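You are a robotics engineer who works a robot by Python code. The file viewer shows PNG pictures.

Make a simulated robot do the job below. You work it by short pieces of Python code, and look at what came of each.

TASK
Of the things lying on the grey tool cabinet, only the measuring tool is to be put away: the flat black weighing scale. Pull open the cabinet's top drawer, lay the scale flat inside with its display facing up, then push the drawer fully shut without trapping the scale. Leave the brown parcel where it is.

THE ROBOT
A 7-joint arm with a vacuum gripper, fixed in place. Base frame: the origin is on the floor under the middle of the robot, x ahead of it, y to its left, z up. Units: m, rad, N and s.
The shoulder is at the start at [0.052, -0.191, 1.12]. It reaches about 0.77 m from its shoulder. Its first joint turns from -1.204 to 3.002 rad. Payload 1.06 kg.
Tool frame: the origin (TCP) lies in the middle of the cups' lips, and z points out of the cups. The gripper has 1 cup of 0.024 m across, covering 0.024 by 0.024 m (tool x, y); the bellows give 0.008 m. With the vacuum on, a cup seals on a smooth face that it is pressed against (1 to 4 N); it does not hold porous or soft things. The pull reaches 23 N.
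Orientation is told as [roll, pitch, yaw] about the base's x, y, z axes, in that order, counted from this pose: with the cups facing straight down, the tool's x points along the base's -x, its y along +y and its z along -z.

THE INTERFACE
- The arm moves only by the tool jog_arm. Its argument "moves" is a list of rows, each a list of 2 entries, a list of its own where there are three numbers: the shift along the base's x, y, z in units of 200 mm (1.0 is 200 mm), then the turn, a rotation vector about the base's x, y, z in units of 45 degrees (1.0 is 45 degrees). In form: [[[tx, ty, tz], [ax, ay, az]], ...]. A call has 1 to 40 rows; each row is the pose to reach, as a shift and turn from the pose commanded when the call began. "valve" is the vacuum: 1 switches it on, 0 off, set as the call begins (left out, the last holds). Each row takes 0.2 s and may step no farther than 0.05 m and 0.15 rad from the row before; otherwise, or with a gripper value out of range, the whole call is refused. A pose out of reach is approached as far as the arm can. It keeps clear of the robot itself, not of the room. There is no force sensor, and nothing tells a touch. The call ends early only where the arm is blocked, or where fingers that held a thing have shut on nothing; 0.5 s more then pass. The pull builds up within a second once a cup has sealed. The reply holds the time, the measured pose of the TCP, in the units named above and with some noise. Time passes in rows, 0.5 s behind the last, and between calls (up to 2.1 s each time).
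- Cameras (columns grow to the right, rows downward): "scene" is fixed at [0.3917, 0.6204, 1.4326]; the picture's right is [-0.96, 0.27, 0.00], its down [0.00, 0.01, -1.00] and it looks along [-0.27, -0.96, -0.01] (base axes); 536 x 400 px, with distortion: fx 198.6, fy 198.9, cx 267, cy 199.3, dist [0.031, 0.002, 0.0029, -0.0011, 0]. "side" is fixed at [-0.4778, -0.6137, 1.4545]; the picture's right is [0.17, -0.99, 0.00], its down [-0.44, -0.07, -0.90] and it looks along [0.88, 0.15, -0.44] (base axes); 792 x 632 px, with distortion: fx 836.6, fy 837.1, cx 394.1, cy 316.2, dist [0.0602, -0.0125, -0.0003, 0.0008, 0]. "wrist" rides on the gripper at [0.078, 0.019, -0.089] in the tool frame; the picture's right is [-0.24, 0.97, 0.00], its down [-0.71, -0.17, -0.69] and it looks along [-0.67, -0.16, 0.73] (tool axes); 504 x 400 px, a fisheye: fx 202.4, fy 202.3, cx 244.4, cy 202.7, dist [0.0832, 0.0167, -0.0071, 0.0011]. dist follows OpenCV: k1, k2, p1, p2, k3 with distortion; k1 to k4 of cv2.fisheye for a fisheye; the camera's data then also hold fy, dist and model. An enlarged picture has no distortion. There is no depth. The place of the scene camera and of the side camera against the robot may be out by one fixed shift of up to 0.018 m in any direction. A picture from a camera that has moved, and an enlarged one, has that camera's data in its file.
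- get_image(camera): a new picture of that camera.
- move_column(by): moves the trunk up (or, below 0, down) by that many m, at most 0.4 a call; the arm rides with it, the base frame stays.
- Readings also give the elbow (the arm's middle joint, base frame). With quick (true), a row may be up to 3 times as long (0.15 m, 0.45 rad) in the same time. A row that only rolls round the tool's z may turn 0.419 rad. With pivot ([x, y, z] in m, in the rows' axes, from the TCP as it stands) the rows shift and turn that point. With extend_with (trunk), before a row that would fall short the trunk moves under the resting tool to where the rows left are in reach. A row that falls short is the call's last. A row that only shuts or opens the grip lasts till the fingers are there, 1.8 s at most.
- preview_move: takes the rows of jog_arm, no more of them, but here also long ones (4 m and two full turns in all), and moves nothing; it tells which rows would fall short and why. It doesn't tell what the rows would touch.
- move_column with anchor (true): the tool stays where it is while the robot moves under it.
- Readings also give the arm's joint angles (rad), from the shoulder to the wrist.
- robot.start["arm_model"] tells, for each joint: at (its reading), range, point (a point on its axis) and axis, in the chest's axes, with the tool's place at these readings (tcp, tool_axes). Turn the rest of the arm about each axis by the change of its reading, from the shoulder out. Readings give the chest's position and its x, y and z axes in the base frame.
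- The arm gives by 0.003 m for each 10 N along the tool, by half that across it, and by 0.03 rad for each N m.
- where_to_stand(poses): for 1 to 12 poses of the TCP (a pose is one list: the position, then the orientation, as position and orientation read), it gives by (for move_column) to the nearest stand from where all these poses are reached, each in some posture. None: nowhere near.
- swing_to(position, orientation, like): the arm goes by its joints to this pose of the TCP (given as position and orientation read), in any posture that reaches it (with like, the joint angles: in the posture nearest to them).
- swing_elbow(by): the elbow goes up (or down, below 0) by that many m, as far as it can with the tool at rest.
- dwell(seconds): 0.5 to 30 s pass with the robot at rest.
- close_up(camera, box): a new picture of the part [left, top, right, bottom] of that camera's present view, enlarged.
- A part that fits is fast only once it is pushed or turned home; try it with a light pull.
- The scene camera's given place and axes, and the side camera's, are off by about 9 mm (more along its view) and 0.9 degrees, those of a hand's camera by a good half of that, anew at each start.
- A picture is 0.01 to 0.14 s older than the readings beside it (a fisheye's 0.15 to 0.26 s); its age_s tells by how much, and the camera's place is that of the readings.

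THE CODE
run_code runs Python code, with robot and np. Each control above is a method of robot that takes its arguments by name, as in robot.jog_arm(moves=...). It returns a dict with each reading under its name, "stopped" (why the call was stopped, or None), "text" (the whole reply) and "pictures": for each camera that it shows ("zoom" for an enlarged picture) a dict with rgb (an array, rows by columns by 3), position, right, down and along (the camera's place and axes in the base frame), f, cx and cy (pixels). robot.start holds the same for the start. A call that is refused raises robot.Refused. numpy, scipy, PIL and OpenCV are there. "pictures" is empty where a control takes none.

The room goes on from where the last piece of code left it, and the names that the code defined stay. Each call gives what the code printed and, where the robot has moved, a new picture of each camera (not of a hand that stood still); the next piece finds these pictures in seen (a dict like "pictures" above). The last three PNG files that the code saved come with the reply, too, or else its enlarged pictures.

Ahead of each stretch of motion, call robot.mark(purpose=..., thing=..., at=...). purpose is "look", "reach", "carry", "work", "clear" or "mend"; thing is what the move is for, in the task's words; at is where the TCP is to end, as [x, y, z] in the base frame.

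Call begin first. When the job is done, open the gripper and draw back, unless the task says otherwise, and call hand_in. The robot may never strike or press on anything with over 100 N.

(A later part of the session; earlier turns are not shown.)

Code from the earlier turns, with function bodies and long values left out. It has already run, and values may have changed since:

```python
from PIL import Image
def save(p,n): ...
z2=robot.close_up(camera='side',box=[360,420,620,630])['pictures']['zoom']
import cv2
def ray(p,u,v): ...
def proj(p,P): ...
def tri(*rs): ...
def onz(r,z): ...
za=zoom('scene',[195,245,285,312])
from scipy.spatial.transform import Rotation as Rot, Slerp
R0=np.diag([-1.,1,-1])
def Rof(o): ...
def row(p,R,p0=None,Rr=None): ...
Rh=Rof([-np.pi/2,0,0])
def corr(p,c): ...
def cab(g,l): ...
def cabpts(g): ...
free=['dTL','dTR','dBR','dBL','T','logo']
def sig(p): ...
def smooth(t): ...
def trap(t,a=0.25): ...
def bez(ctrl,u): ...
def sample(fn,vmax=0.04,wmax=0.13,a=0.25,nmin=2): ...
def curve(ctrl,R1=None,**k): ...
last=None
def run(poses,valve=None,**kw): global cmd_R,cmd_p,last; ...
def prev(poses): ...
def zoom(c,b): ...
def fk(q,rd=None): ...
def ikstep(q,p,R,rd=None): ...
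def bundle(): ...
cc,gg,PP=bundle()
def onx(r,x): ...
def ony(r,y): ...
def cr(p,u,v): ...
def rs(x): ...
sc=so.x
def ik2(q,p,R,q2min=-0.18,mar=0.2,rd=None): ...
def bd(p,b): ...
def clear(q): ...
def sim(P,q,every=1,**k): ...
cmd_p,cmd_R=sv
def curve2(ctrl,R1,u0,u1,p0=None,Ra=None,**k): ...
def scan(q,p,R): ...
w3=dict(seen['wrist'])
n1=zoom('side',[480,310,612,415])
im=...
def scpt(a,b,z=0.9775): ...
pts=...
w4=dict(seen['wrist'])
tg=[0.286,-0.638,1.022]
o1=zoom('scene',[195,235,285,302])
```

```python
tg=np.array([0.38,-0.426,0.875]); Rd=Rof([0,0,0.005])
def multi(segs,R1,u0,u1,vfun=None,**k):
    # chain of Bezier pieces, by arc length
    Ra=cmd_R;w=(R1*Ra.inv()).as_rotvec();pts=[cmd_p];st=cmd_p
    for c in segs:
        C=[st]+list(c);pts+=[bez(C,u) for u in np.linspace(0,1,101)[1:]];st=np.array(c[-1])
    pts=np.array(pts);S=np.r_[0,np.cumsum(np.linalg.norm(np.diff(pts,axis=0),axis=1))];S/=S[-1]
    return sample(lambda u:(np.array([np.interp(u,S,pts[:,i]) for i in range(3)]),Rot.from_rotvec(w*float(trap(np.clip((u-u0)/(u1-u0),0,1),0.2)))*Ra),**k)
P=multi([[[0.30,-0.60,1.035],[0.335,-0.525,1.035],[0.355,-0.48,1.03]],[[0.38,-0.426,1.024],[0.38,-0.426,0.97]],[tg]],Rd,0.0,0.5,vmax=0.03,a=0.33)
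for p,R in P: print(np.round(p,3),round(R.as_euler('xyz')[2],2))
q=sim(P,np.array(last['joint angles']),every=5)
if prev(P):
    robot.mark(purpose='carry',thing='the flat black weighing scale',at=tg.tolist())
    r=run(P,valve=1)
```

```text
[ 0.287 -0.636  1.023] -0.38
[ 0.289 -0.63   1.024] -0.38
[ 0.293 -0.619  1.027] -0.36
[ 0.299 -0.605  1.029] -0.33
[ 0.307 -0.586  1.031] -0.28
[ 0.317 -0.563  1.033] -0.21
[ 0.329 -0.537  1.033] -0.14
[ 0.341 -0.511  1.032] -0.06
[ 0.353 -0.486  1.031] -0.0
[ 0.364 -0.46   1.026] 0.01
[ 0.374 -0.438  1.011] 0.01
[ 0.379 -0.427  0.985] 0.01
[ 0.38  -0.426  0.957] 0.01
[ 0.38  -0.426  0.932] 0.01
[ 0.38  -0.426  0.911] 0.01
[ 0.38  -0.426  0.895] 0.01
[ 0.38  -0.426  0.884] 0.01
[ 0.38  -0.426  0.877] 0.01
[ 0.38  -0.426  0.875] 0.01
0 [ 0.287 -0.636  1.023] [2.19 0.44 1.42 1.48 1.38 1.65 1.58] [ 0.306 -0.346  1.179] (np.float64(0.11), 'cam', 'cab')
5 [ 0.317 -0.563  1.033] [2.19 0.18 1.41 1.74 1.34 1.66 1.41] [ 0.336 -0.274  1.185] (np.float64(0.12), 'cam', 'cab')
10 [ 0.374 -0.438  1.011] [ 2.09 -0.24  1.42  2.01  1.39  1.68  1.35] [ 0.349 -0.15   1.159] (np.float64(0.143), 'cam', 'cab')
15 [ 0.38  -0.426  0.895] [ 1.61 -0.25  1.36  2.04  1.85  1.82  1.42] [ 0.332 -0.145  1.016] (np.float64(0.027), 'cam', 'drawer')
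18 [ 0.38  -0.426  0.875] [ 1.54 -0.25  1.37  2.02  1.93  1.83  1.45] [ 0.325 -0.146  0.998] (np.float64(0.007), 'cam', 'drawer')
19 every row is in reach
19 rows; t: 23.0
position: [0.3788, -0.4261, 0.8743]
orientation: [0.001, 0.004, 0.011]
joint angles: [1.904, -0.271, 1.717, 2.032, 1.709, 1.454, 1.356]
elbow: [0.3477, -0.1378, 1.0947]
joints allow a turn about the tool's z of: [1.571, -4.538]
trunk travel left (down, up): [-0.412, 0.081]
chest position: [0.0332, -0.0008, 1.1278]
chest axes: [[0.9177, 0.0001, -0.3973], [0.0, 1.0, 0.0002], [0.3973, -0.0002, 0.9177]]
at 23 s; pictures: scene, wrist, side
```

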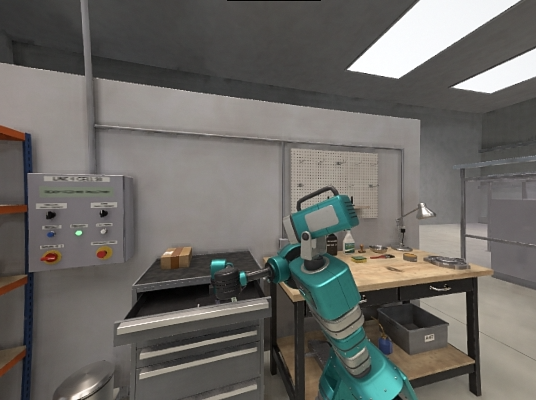

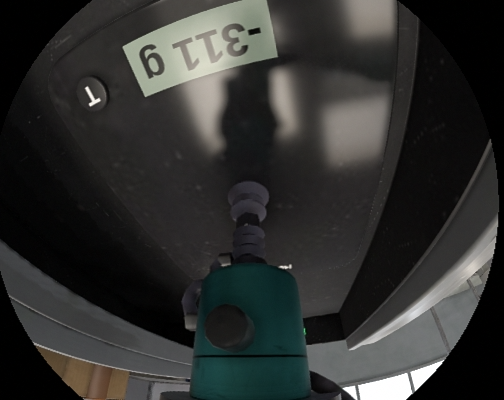

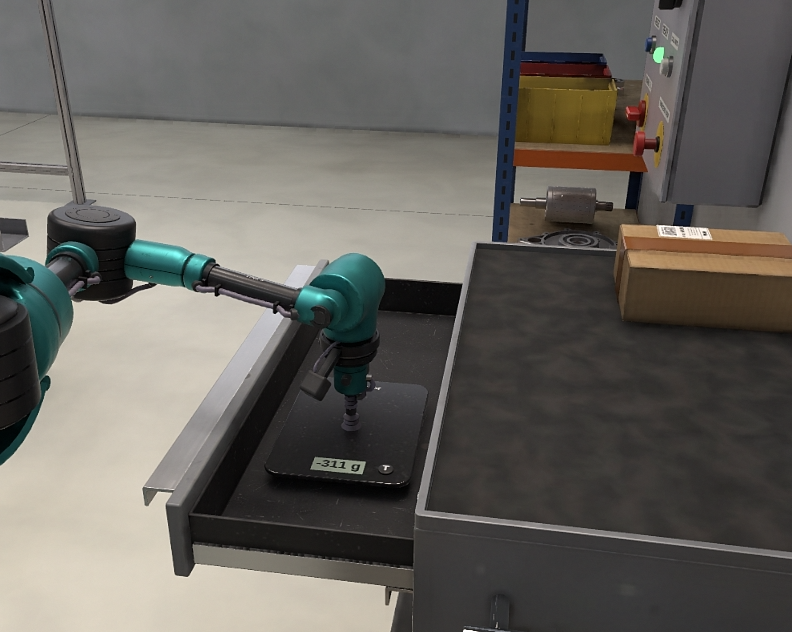

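```python
tg=np.array([0.38,-0.426,0.870])
robot.mark(purpose='carry',thing='the flat black weighing scale',at=tg.tolist())
r=run(curve([tg],vmax=0.004,a=0.3),valve=1)
```

```text
2 rows; t: 23.5
position: [0.3798, -0.4265, 0.8708]
orientation: [0.0, 0.002, 0.011]
joint angles: [1.897, -0.271, 1.724, 2.028, 1.721, 1.447, 1.358]
elbow: [0.3498, -0.1387, 1.0956]
joints allow a turn about the tool's z of: [1.571, -4.538]
trunk travel left (down, up): [-0.412, 0.081]
chest position: [0.033, -0.0008, 1.1278]
chest axes: [[0.9178, 0.0001, -0.397], [0.0, 1.0, 0.0002], [0.397, -0.0002, 0.9178]]
at 24 s; pictures: scene, wrist, side
```

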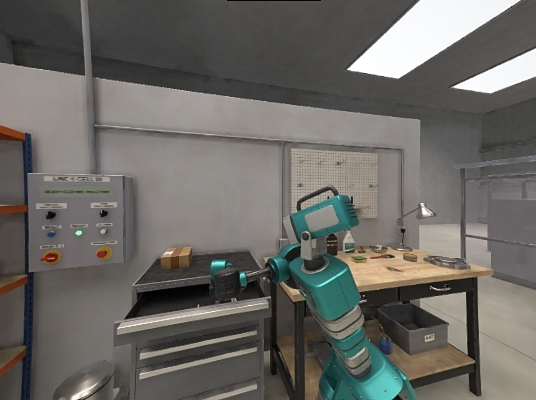

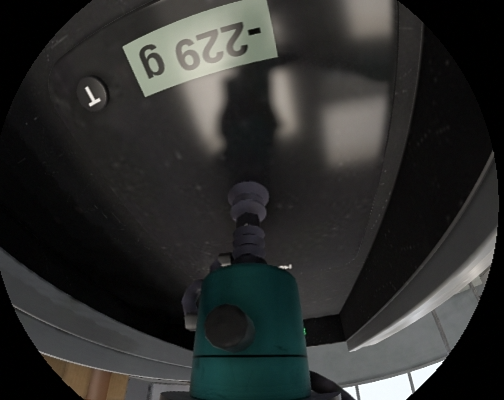

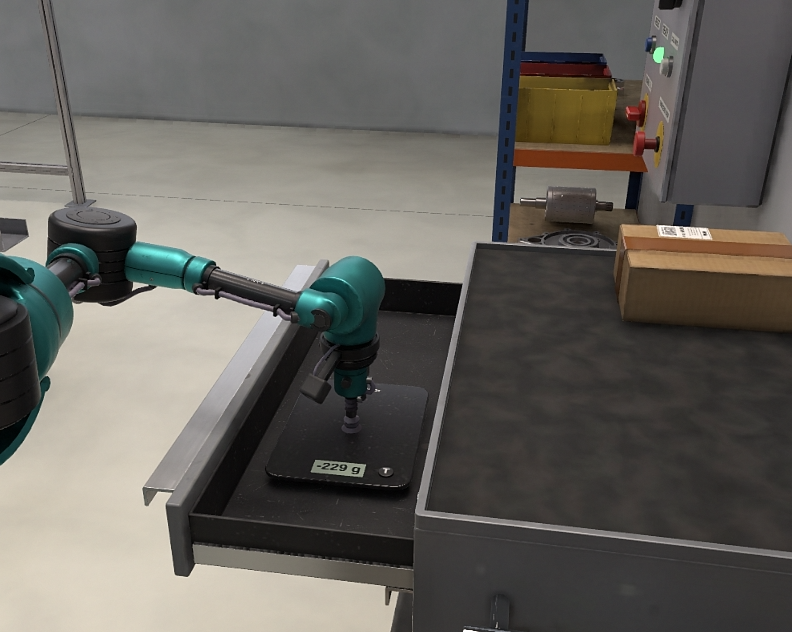

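```python
tb={'front':([0.13,-0.316,0.84],[0.77,-0.293,0.934]),'handle':([0.155,-0.295,0.904],[0.75,-0.258,0.929]),'cab':([0.11,-1,0],[0.79,-0.54,0.97])}
def tclear(p,R):
    M=R.as_matrix()@R0
    S=[([0,0,-0.004],0.013),([0,0,-0.03],0.012),([0,0,-0.065],0.028),([0,0,-0.11],0.04),([0,0,-0.18],0.06),([0.085,0.02,-0.097],0.028),([-0.03,0,-0.07],0.03)]
    return min((round(float(bd(p+M@np.array(l),b)-r),3),k,i) for i,(l,r) in enumerate(S) for k,b in tb.items())
front=np.array([0.448,-0.272,0.869])
Pb=multi([[[0.38,-0.426,0.92]],[[0.38,-0.426,1.01],[0.43,-0.33,1.02],[0.45,-0.265,0.982]],[[0.465,-0.215,0.953],[0.448,-0.19,0.869],front]],Rh,0.13,0.93,vmax=0.04,a=0.15)
for p,R in Pb: print(np.round(p,3),np.round(R.as_euler('xyz'),2),tclear(p,R))
q=sim(Pb,np.array(last['joint angles']),q2min=-0.22); prev(Pb)
```

```text
[ 0.38  -0.426  0.877] [0.   0.   0.01] (0.071, 'front', 5)
[ 0.38  -0.426  0.897] [0.   0.   0.01] (0.08, 'cab', 3)
[ 0.38  -0.426  0.93 ] [-0.  0.  0.] (0.088, 'cab', 6)
[ 0.386 -0.415  0.965] [-0.06  0.    0.  ] (0.092, 'front', 0)
[ 0.395 -0.397  0.986] [-0.19  0.    0.  ] (0.085, 'front', 0)
[ 0.403 -0.379  0.996] [-0.31  0.    0.  ] (0.077, 'front', 0)
[ 0.412 -0.36   1.001] [-0.43  0.    0.  ] (0.069, 'front', 0)
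[ 0.421 -0.339  1.003] [-0.56  0.    0.  ] (0.062, 'front', 0)
[ 0.43  -0.319  1.001] [-0.68  0.    0.  ] (0.057, 'front', 0)
[ 0.438 -0.299  0.997] [-0.8  0.   0. ] (0.052, 'front', 0)
[ 0.445 -0.279  0.989] [-0.93  0.    0.  ] (0.047, 'front', 0)
[ 0.451 -0.26   0.979] [-1.05  0.    0.  ] (0.039, 'handle', 0)
[ 0.455 -0.244  0.965] [-1.17  0.    0.  ] (0.028, 'handle', 0)
[ 0.456 -0.23   0.947] [-1.3  0.   0. ] (0.024, 'handle', 0)
[ 0.456 -0.221  0.926] [-1.42  0.    0.  ] (0.028, 'handle', 0)
[ 0.452 -0.222  0.894] [-1.54  0.    0.  ] (0.028, 'handle', 0)
[ 0.449 -0.246  0.873] [-1.57  0.    0.  ] (0.022, 'handle', 0)
[ 0.448 -0.265  0.869] [-1.57  0.    0.  ] (0.019, 'front', 0)
[ 0.448 -0.272  0.869] [-1.57  0.    0.  ] (0.012, 'front', 0)
0 [ 0.38  -0.426  0.877] [ 1.96 -0.27  1.76  2.03  1.67  1.4   1.36] [ 0.35  -0.14   1.109] (np.float64(0.009), 'cam', 'drawer')
1 [ 0.38  -0.426  0.897] [ 2.06 -0.26  1.78  2.04  1.59  1.36  1.36] [ 0.349 -0.141  1.137] (np.float64(0.029), 'cam', 'drawer')
2 [ 0.38  -0.426  0.93 ] [ 2.18 -0.26  1.78  2.05  1.47  1.34  1.38] [ 0.345 -0.142  1.174] (np.float64(0.062), 'cam', 'drawer')
3 [ 0.386 -0.415  0.965] [ 2.4  -0.29  1.88  2.08  1.29  1.16  1.46] [ 0.325 -0.131  1.234] (np.float64(0.096), 'cam', 'drawer')
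4 [ 0.395 -0.397  0.986] [ 2.74 -0.25  2.17  2.1   0.97  0.78  1.73] [ 0.279 -0.14   1.312] (np.float64(0.112), 'cam', 'drawer')
5 [ 0.403 -0.379  0.996] [ 2.84 -0.28  2.29  2.1   0.76  0.63  1.97] [ 0.259 -0.129  1.331] (np.float64(0.117), 'cam', 'drawer')
6 [ 0.412 -0.36   1.001] [ 2.89 -0.32  2.39  2.07  0.51  0.55  2.27] [ 0.248 -0.116  1.337] (np.float64(0.116), 'cam', 'drawer')
7 [ 0.421 -0.339  1.003] [ 2.89 -0.38  2.47  2.02  0.26  0.54  2.59] [ 0.245 -0.098  1.333] (np.float64(0.11), 'cam', 'drawer')
8 [ 0.43  -0.319  1.001] [ 2.86 -0.47  2.52  1.97  0.1   0.57  2.83] [ 0.245 -0.071  1.318] (np.float64(0.1), 'cam', 'drawer')
9 [ 0.438 -0.299  0.997] [ 2.78 -0.62  2.48  1.93  0.11  0.61  2.93] [ 0.246 -0.031  1.287] (np.float64(0.092), 'cam', 'drawer')
10 [ 0.445 -0.279  0.989] [ 2.68 -0.76  2.43  1.88  0.1   0.68  3.04] [0.243 0.001 1.253] (np.float64(0.088), 'cam', 'drawer')
11 [ 0.451 -0.26   0.979] [ 2.55 -0.86  2.35  1.8   0.06  0.76  3.16] [0.24  0.024 1.217] (np.float64(0.088), 'cam', 'drawer')
12 [ 0.455 -0.244  0.965] [ 2.33 -0.99  2.14  1.74  0.12  0.84  3.2 ] [0.232 0.046 1.169] (np.float64(0.091), 'cam', 'drawer')
13 [ 0.456 -0.23   0.947] [ 1.6  -1.11  1.29  1.73  0.48  0.98  3.  ] [0.203 0.065 1.068] (np.float64(0.097), 'cam', 'drawer')
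14 [ 0.456 -0.221  0.926] [ 0.8  -0.26 -0.25  1.76  1.39  1.84  2.53] [ 0.186 -0.108  0.862] (np.float64(0.076), 'upper', 'drawer')
15 [ 0.452 -0.222  0.894] [ 0.74 -0.24 -0.27  1.65  1.34  1.82  2.67] [ 0.174 -0.114  0.854] (np.float64(0.073), 'elbow', 'drawer')
16 [ 0.449 -0.246  0.873] [ 0.71 -0.18 -0.24  1.63  1.37  1.79  2.74] [ 0.166 -0.13   0.846] (np.float64(0.057), 'elbow', 'drawer')
17 [ 0.448 -0.265  0.869] [ 0.7  -0.15 -0.21  1.65  1.4   1.76  2.74] [ 0.163 -0.141  0.843] (np.float64(0.046), 'elbow', 'drawer')
18 [ 0.448 -0.272  0.869] [ 0.7  -0.14 -0.2   1.66  1.41  1.75  2.74] [ 0.163 -0.144  0.842] (np.float64(0.043), 'elbow', 'drawer')
19 every row is in reach
at 24 s; pictures: scene, wrist, side
```

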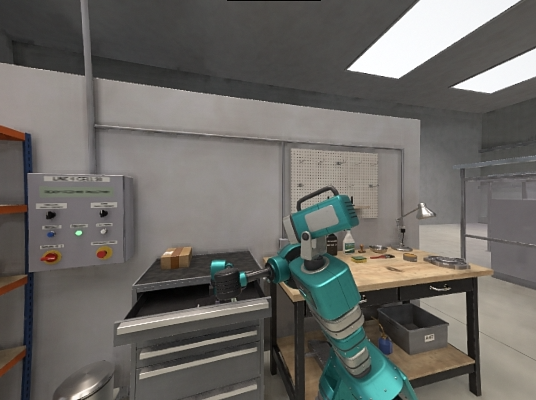

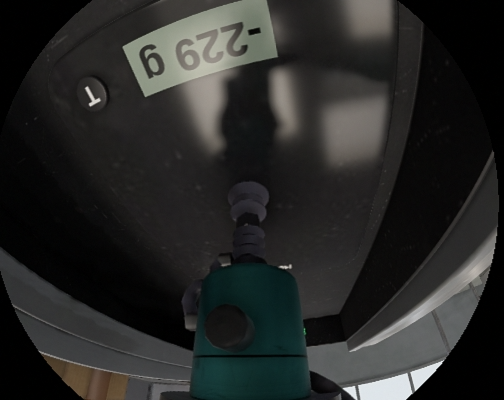

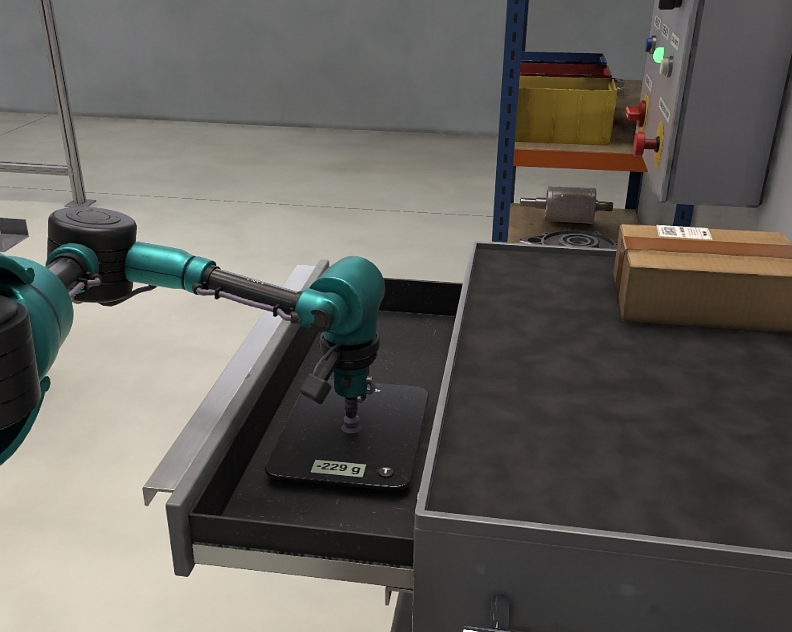

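```python
def simq(P,q,**k):
    Q=[]
    for p,R in P: q=ik2(q,np.array(p),R,**k);Q.append(q)
    return np.array(Q)
tail=[[0.465,-0.215,0.953],[0.448,-0.19,0.869],front]
V={'a':Pb,
'b':multi([[[0.38,-0.426,0.92]],[[0.38,-0.426,1.01],[0.43,-0.33,1.02],[0.45,-0.265,0.982]],tail],Rh,0.03,0.9,vmax=0.04,a=0.15),
'c':multi([[[0.38,-0.426,0.93]],[[0.38,-0.426,1.06],[0.43,-0.35,1.04],[0.45,-0.265,0.985]],tail],Rh,0.04,0.9,vmax=0.04,a=0.15),
'd':multi([[[0.38,-0.426,0.90]],[[0.40,-0.426,1.04],[0.46,-0.35,1.04],[0.46,-0.265,0.985]],tail],Rh,0.04,0.9,vmax=0.04,a=0.15),
'e':multi([[[0.38,-0.426,0.89]],[[0.42,-0.426,1.02],[0.47,-0.35,1.03],[0.465,-0.265,0.982]],tail],Rh,0.03,0.85,vmax=0.04,a=0.15)}
for k,Pv in V.items():
    for m in (-0.22,-0.28,-0.34):
        Q=simq(Pv,np.array(last['joint angles']),q2min=m,mar=0.1)
        print(k,m,len(Pv),'q2min',Q[:,1].min().round(2),'q6max',Q[:,5].max().round(2),'q7max',Q[:,6].max().round(2),'q1max',Q[:,0].max().round(2),'step',np.abs(np.diff(Q,axis=0)).max().round(2),min(clear(q) for q in Q[3:]),min(tclear(p,R) for p,R in Pv[:-1]))
    prev(Pv)
```

```text
a -0.22 19 q2min -1.05 q6max 1.84 q7max 3.32 q1max 2.92 step 1.98 (np.float64(0.038), 'elbow', 'drawer') (0.019, 'front', 0)
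a -0.28 19 q2min -0.43 q6max 1.97 q7max 2.73 q1max 2.03 step 0.39 (np.float64(0.031), 'elbow', 'drawer') (0.019, 'front', 0)
a -0.34 19 q2min -0.46 q6max 1.94 q7max 2.74 q1max 2.04 step 0.49 (np.float64(0.043), 'elbow', 'drawer') (0.019, 'front', 0)
19 every row is in reach
b -0.22 18 q2min -1.06 q6max 1.84 q7max 3.3 q1max 2.91 step 2.02 (np.float64(0.038), 'elbow', 'drawer') (0.019, 'front', 0)
b -0.28 18 q2min -0.43 q6max 1.94 q7max 2.73 q1max 1.99 step 0.53 (np.float64(0.035), 'elbow', 'drawer') (0.019, 'front', 0)
b -0.34 18 q2min -0.43 q6max 1.91 q7max 2.74 q1max 1.98 step 0.4 (np.float64(0.048), 'elbow', 'drawer') (0.019, 'front', 0)
18 every row is in reach
c -0.22 18 q2min -1.06 q6max 1.84 q7max 3.3 q1max 2.95 step 2.03 (np.float64(0.038), 'elbow', 'drawer') (0.019, 'front', 0)
c -0.28 18 q2min -0.4 q6max 1.93 q7max 2.73 q1max 2.0 step 0.44 (np.float64(0.037), 'elbow', 'drawer') (0.019, 'front', 0)
c -0.34 18 q2min -0.43 q6max 1.89 q7max 2.74 q1max 1.99 step 0.36 (np.float64(0.051), 'elbow', 'drawer') (0.019, 'front', 0)
18 every row is in reach
d -0.22 18 q2min -1.05 q6max 1.84 q7max 3.29 q1max 2.9 step 2.01 (np.float64(0.038), 'elbow', 'drawer') (0.019, 'front', 0)
d -0.28 18 q2min -0.41 q6max 1.92 q7max 2.73 q1max 2.0 step 0.46 (np.float64(0.037), 'elbow', 'drawer') (0.019, 'front', 0)
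d -0.34 18 q2min -0.44 q6max 1.87 q7max 2.75 q1max 1.99 step 0.37 (np.float64(0.051), 'elbow', 'drawer') (0.019, 'front', 0)
18 every row is in reach
e -0.22 18 q2min -1.07 q6max 1.85 q7max 3.27 q1max 2.84 step 1.7 (np.float64(0.036), 'elbow', 'drawer') (0.019, 'front', 0)
e -0.28 18 q2min -0.43 q6max 1.9 q7max 2.74 q1max 1.99 step 0.49 (np.float64(0.042), 'elbow', 'drawer') (0.019, 'front', 0)
e -0.34 18 q2min -0.44 q6max 1.82 q7max 2.75 q1max 1.98 step 0.36 (np.float64(0.052), 'cam', 'drawer') (0.019, 'front', 0)
18 every row is in reach
at 24 s; pictures: scene, wrist, side
```

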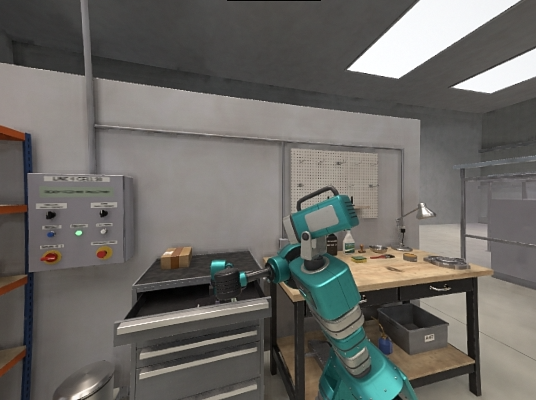

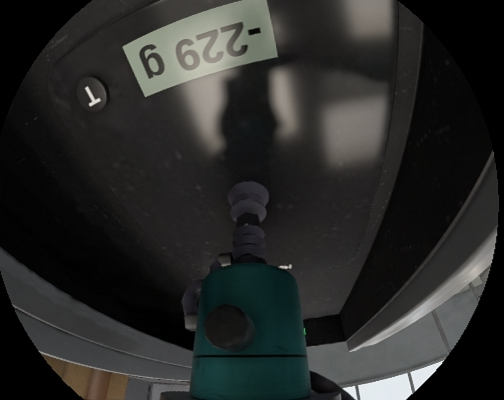

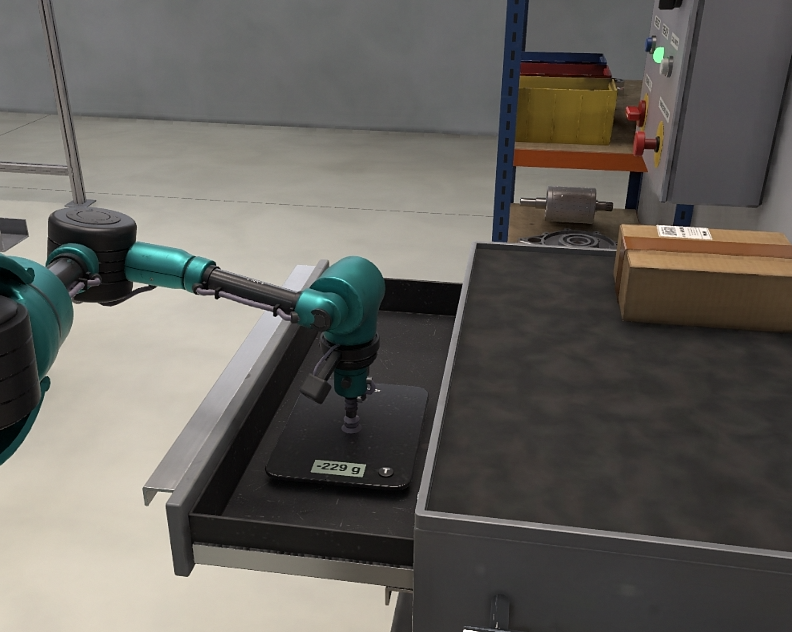

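```python
robot.mark(purpose='clear',thing='the flat black weighing scale',at=[0.38,-0.426,0.869])
r=run([(np.array([0.38,-0.426,0.869]),cmd_R)],valve=0)
Pb=multi([[[0.38,-0.426,0.90]],[[0.40,-0.426,1.04],[0.46,-0.35,1.04],[0.46,-0.265,0.985]],tail],Rh,0.04,0.9,vmax=0.035,wmax=0.11,a=0.15)
if prev(Pb):
    robot.mark(purpose='reach',thing="the cabinet's top drawer",at=front.tolist())
    r=run(Pb,valve=0)
    o2=zoom('side',[240,360,450,520]);save(o2,'a.png')
```

```text
1 rows; t: 24.2
position: [0.3796, -0.4264, 0.87]
orientation: [0.0, 0.002, 0.011]
joint angles: [1.894, -0.271, 1.728, 2.026, 1.726, 1.445, 1.36]
elbow: [0.3484, -0.1371, 1.091]
joints allow a turn about the tool's z of: [1.571, -4.538]
trunk travel left (down, up): [-0.412, 0.081]
chest position: [0.033, -0.0005, 1.1278]
chest axes: [[0.9178, 0.0, -0.3971], [0.0, 1.0, -0.0001], [0.3971, 0.0001, 0.9178]]
21 every row is in reach
21 rows; t: 28.8
position: [0.4473, -0.2733, 0.8688]
orientation: [-1.571, 0.001, 0.002]
joint angles: [0.688, -0.145, -0.192, 1.672, 1.405, 1.742, 2.733]
elbow: [0.1607, -0.1412, 0.8452]
joints allow a turn about the tool's z of: [0.175, -5.76]
trunk travel left (down, up): [-0.412, 0.081]
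chest position: [0.0341, 0.0012, 1.1286]
chest axes: [[0.9168, 0.0, -0.3993], [0.0, 1.0, 0.0], [0.3993, 0.0, 0.9168]]
at 29 s; pictures: scene, wrist, side, a.png
```

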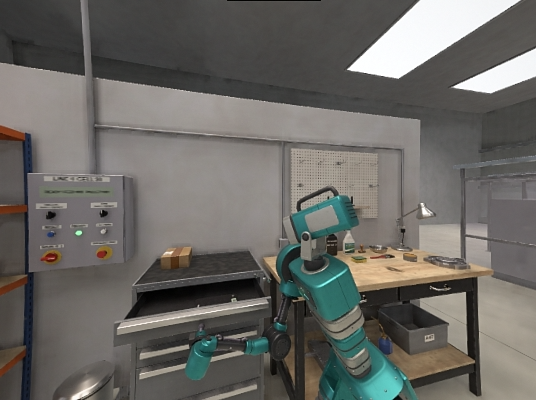

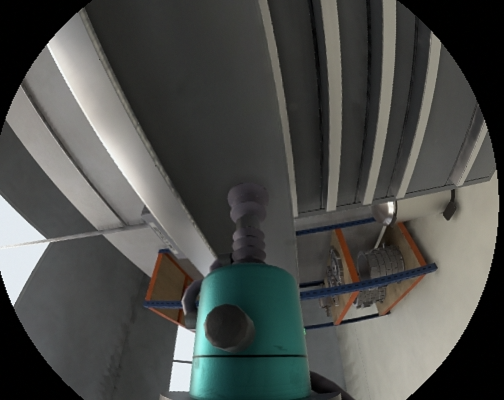

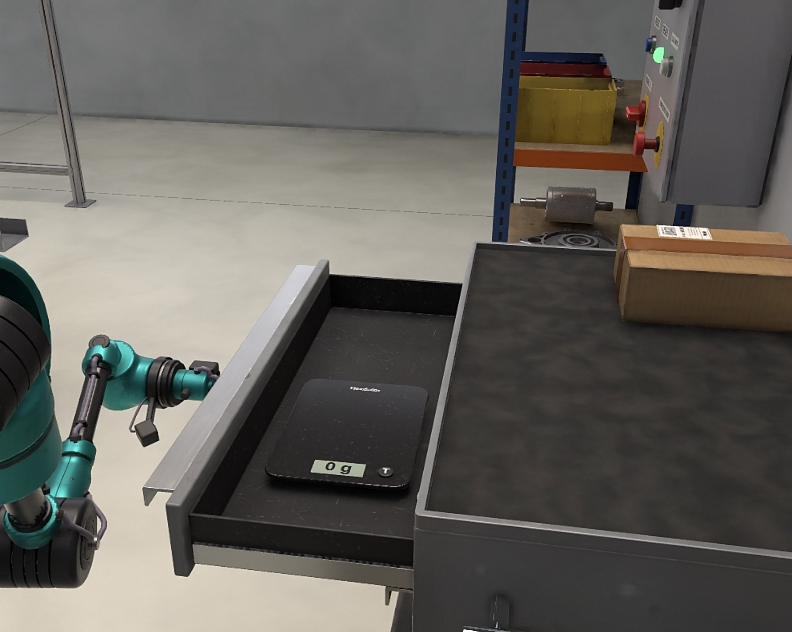

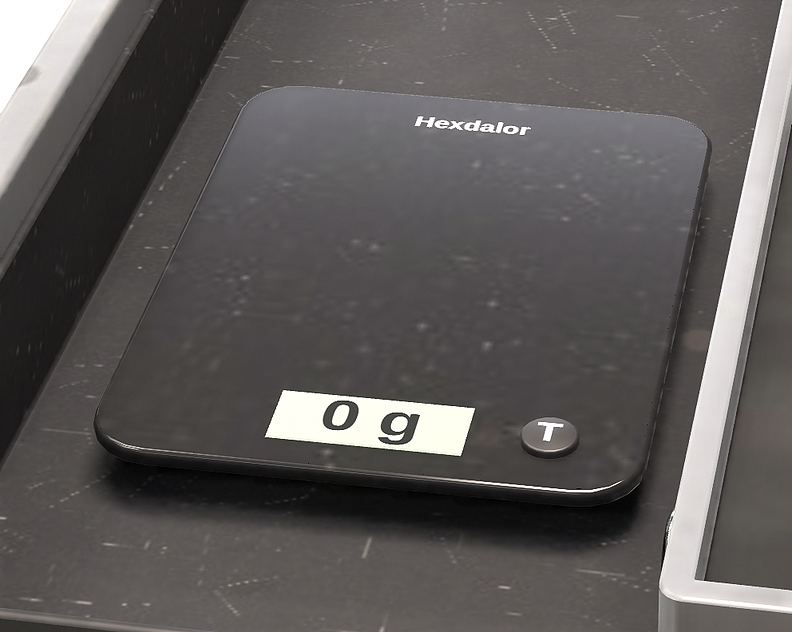

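```python
tg=[0.45,-0.5455,0.869]
P=curve([tg],vmax=0.02,a=0.28)
if prev(P):
    robot.mark(purpose='work',thing="the cabinet's top drawer",at=tg)
    r=run(P,valve=0)
    e2=zoom('side',[360,420,620,630]); ea=zoom('scene',[195,245,285,312])
    Image.fromarray(np.hstack([z2['rgb'][200:600,40:260],e2['rgb'][200:600,40:260]]).astype('uint8')).resize((880,800),Image.LANCZOS).save('a.png')
    Image.fromarray(np.hstack([za['rgb'],ea['rgb']]).astype('uint8')).save('b.png')
```

```text
19 every row is in reach
19 rows; t: 33.0
position: [0.4499, -0.5434, 0.8688]
orientation: [-1.571, 0.001, 0.006]
joint angles: [0.726, 0.29, 0.255, 1.539, 1.864, 1.312, 2.78]
elbow: [0.1686, -0.2869, 0.8574]
joints allow a turn about the tool's z of: [0.175, -6.283]
trunk travel left (down, up): [-0.412, 0.081]
chest position: [0.034, 0.0015, 1.1291]
chest axes: [[0.9172, -0.0001, -0.3984], [0.0, 1.0, -0.0003], [0.3984, 0.0003, 0.9172]]
at 33 s; pictures: scene, wrist, side, a.png, b.png
```

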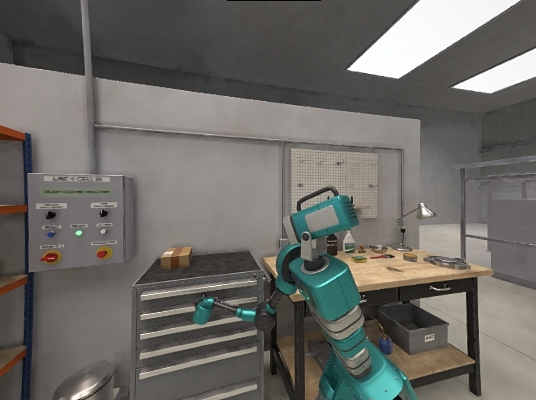

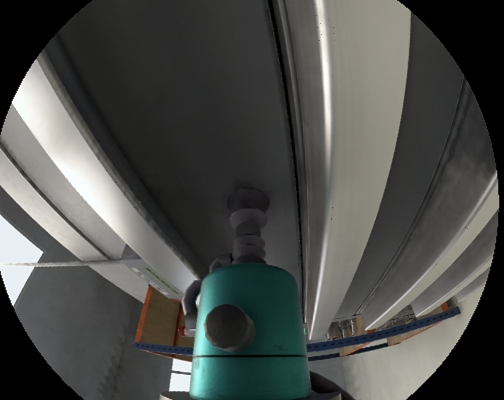

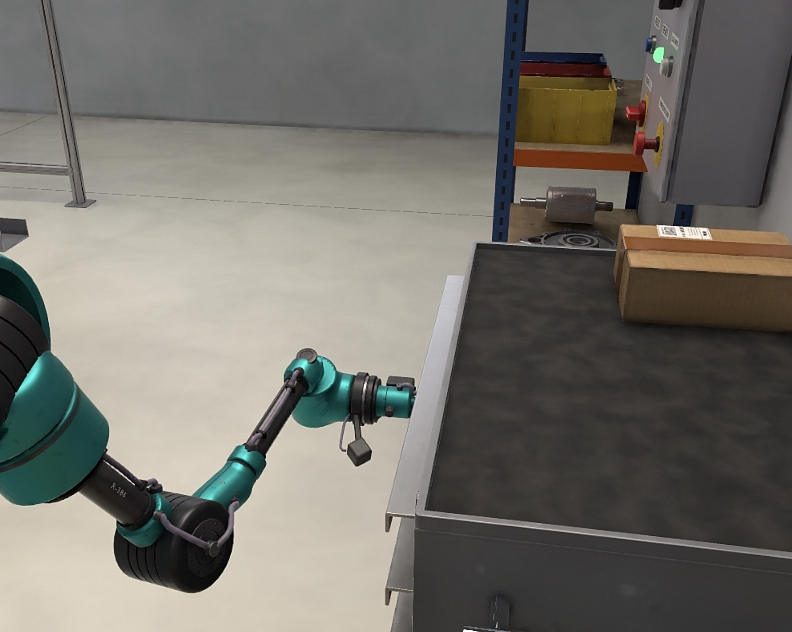

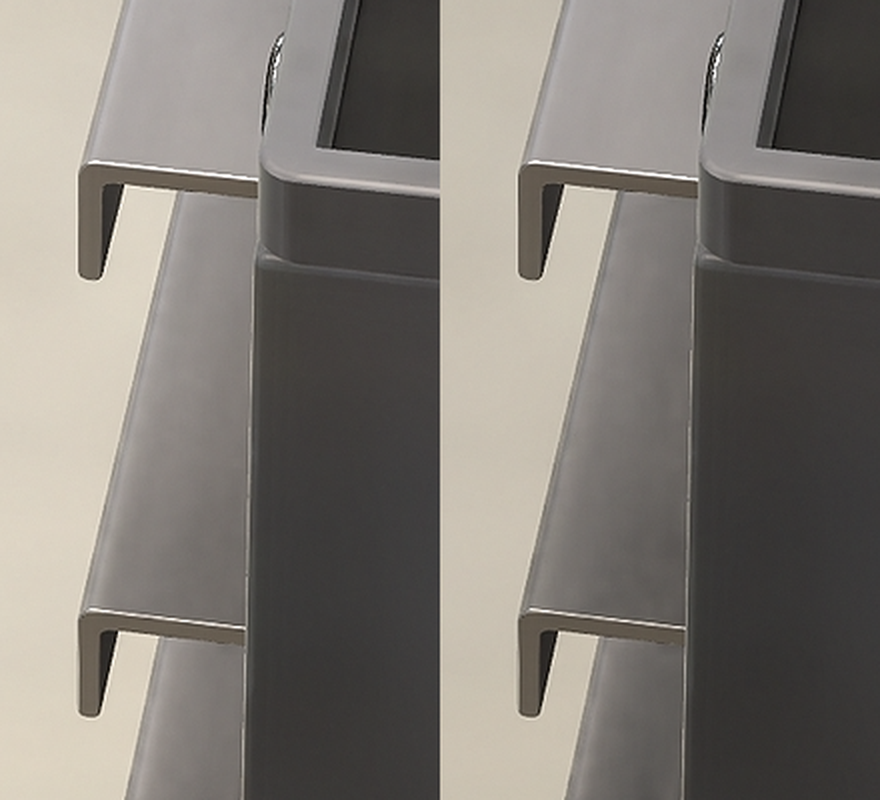

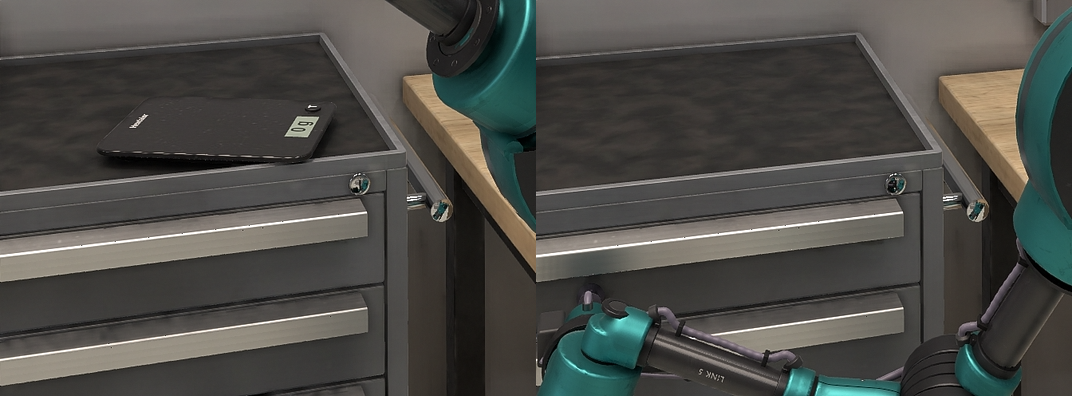

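```python
tg=[0.45,-0.385,0.875]
P=curve([[0.45,-0.45,0.869],tg],vmax=0.035,a=0.3)
if prev(P):
    robot.mark(purpose='clear',thing="the cabinet's top drawer",at=tg)
    r=run(P,valve=0)
    e2=zoom('side',[360,420,620,630])
    Image.fromarray(np.hstack([z2['rgb'][200:600,40:260],e2['rgb'][200:600,40:260]]).astype('uint8')).resize((880,800),Image.LANCZOS).save('a.png')
```

```text
7 every row is in reach
7 rows; t: 34.8
position: [0.4477, -0.3856, 0.876]
orientation: [-1.571, 0.001, 0.005]
joint angles: [0.674, 0.028, 0.014, 1.754, 1.6, 1.559, 2.695]
elbow: [0.1603, -0.1972, 0.8327]
joints allow a turn about the tool's z of: [0.175, -5.76]
trunk travel left (down, up): [-0.412, 0.081]
chest position: [0.0341, 0.0013, 1.1286]
chest axes: [[0.9168, 0.0, -0.3994], [0.0, 1.0, -0.0001], [0.3994, 0.0001, 0.9168]]
at 35 s; pictures: scene, wrist, side, a.png
```

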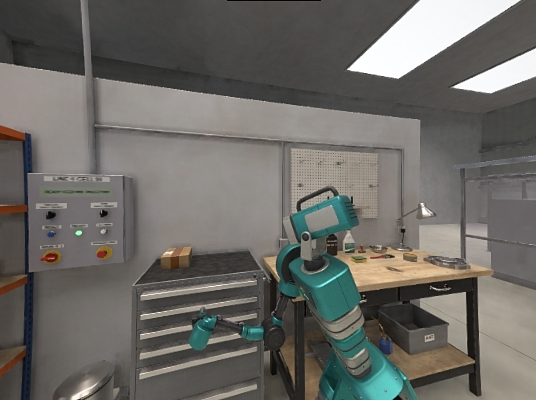

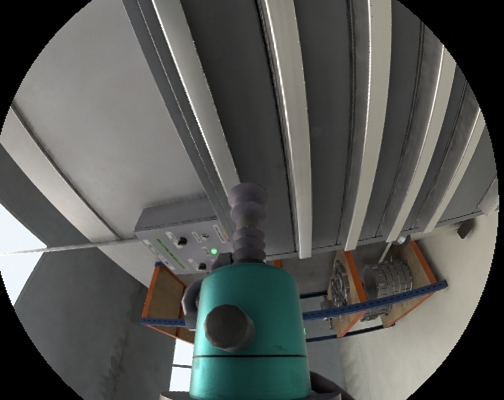

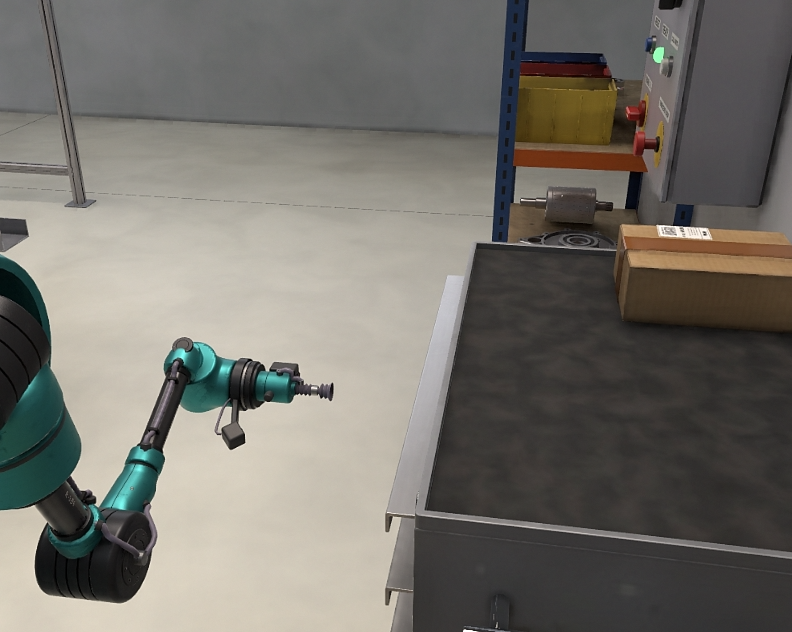

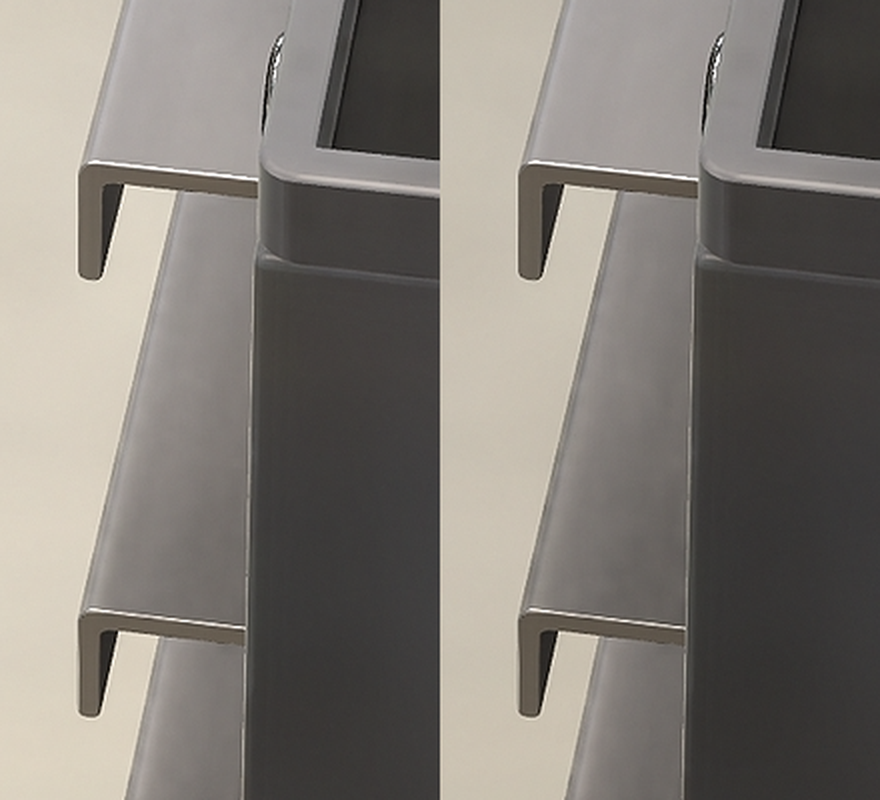

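Request:
hand_in()

```text
Handed in.
```

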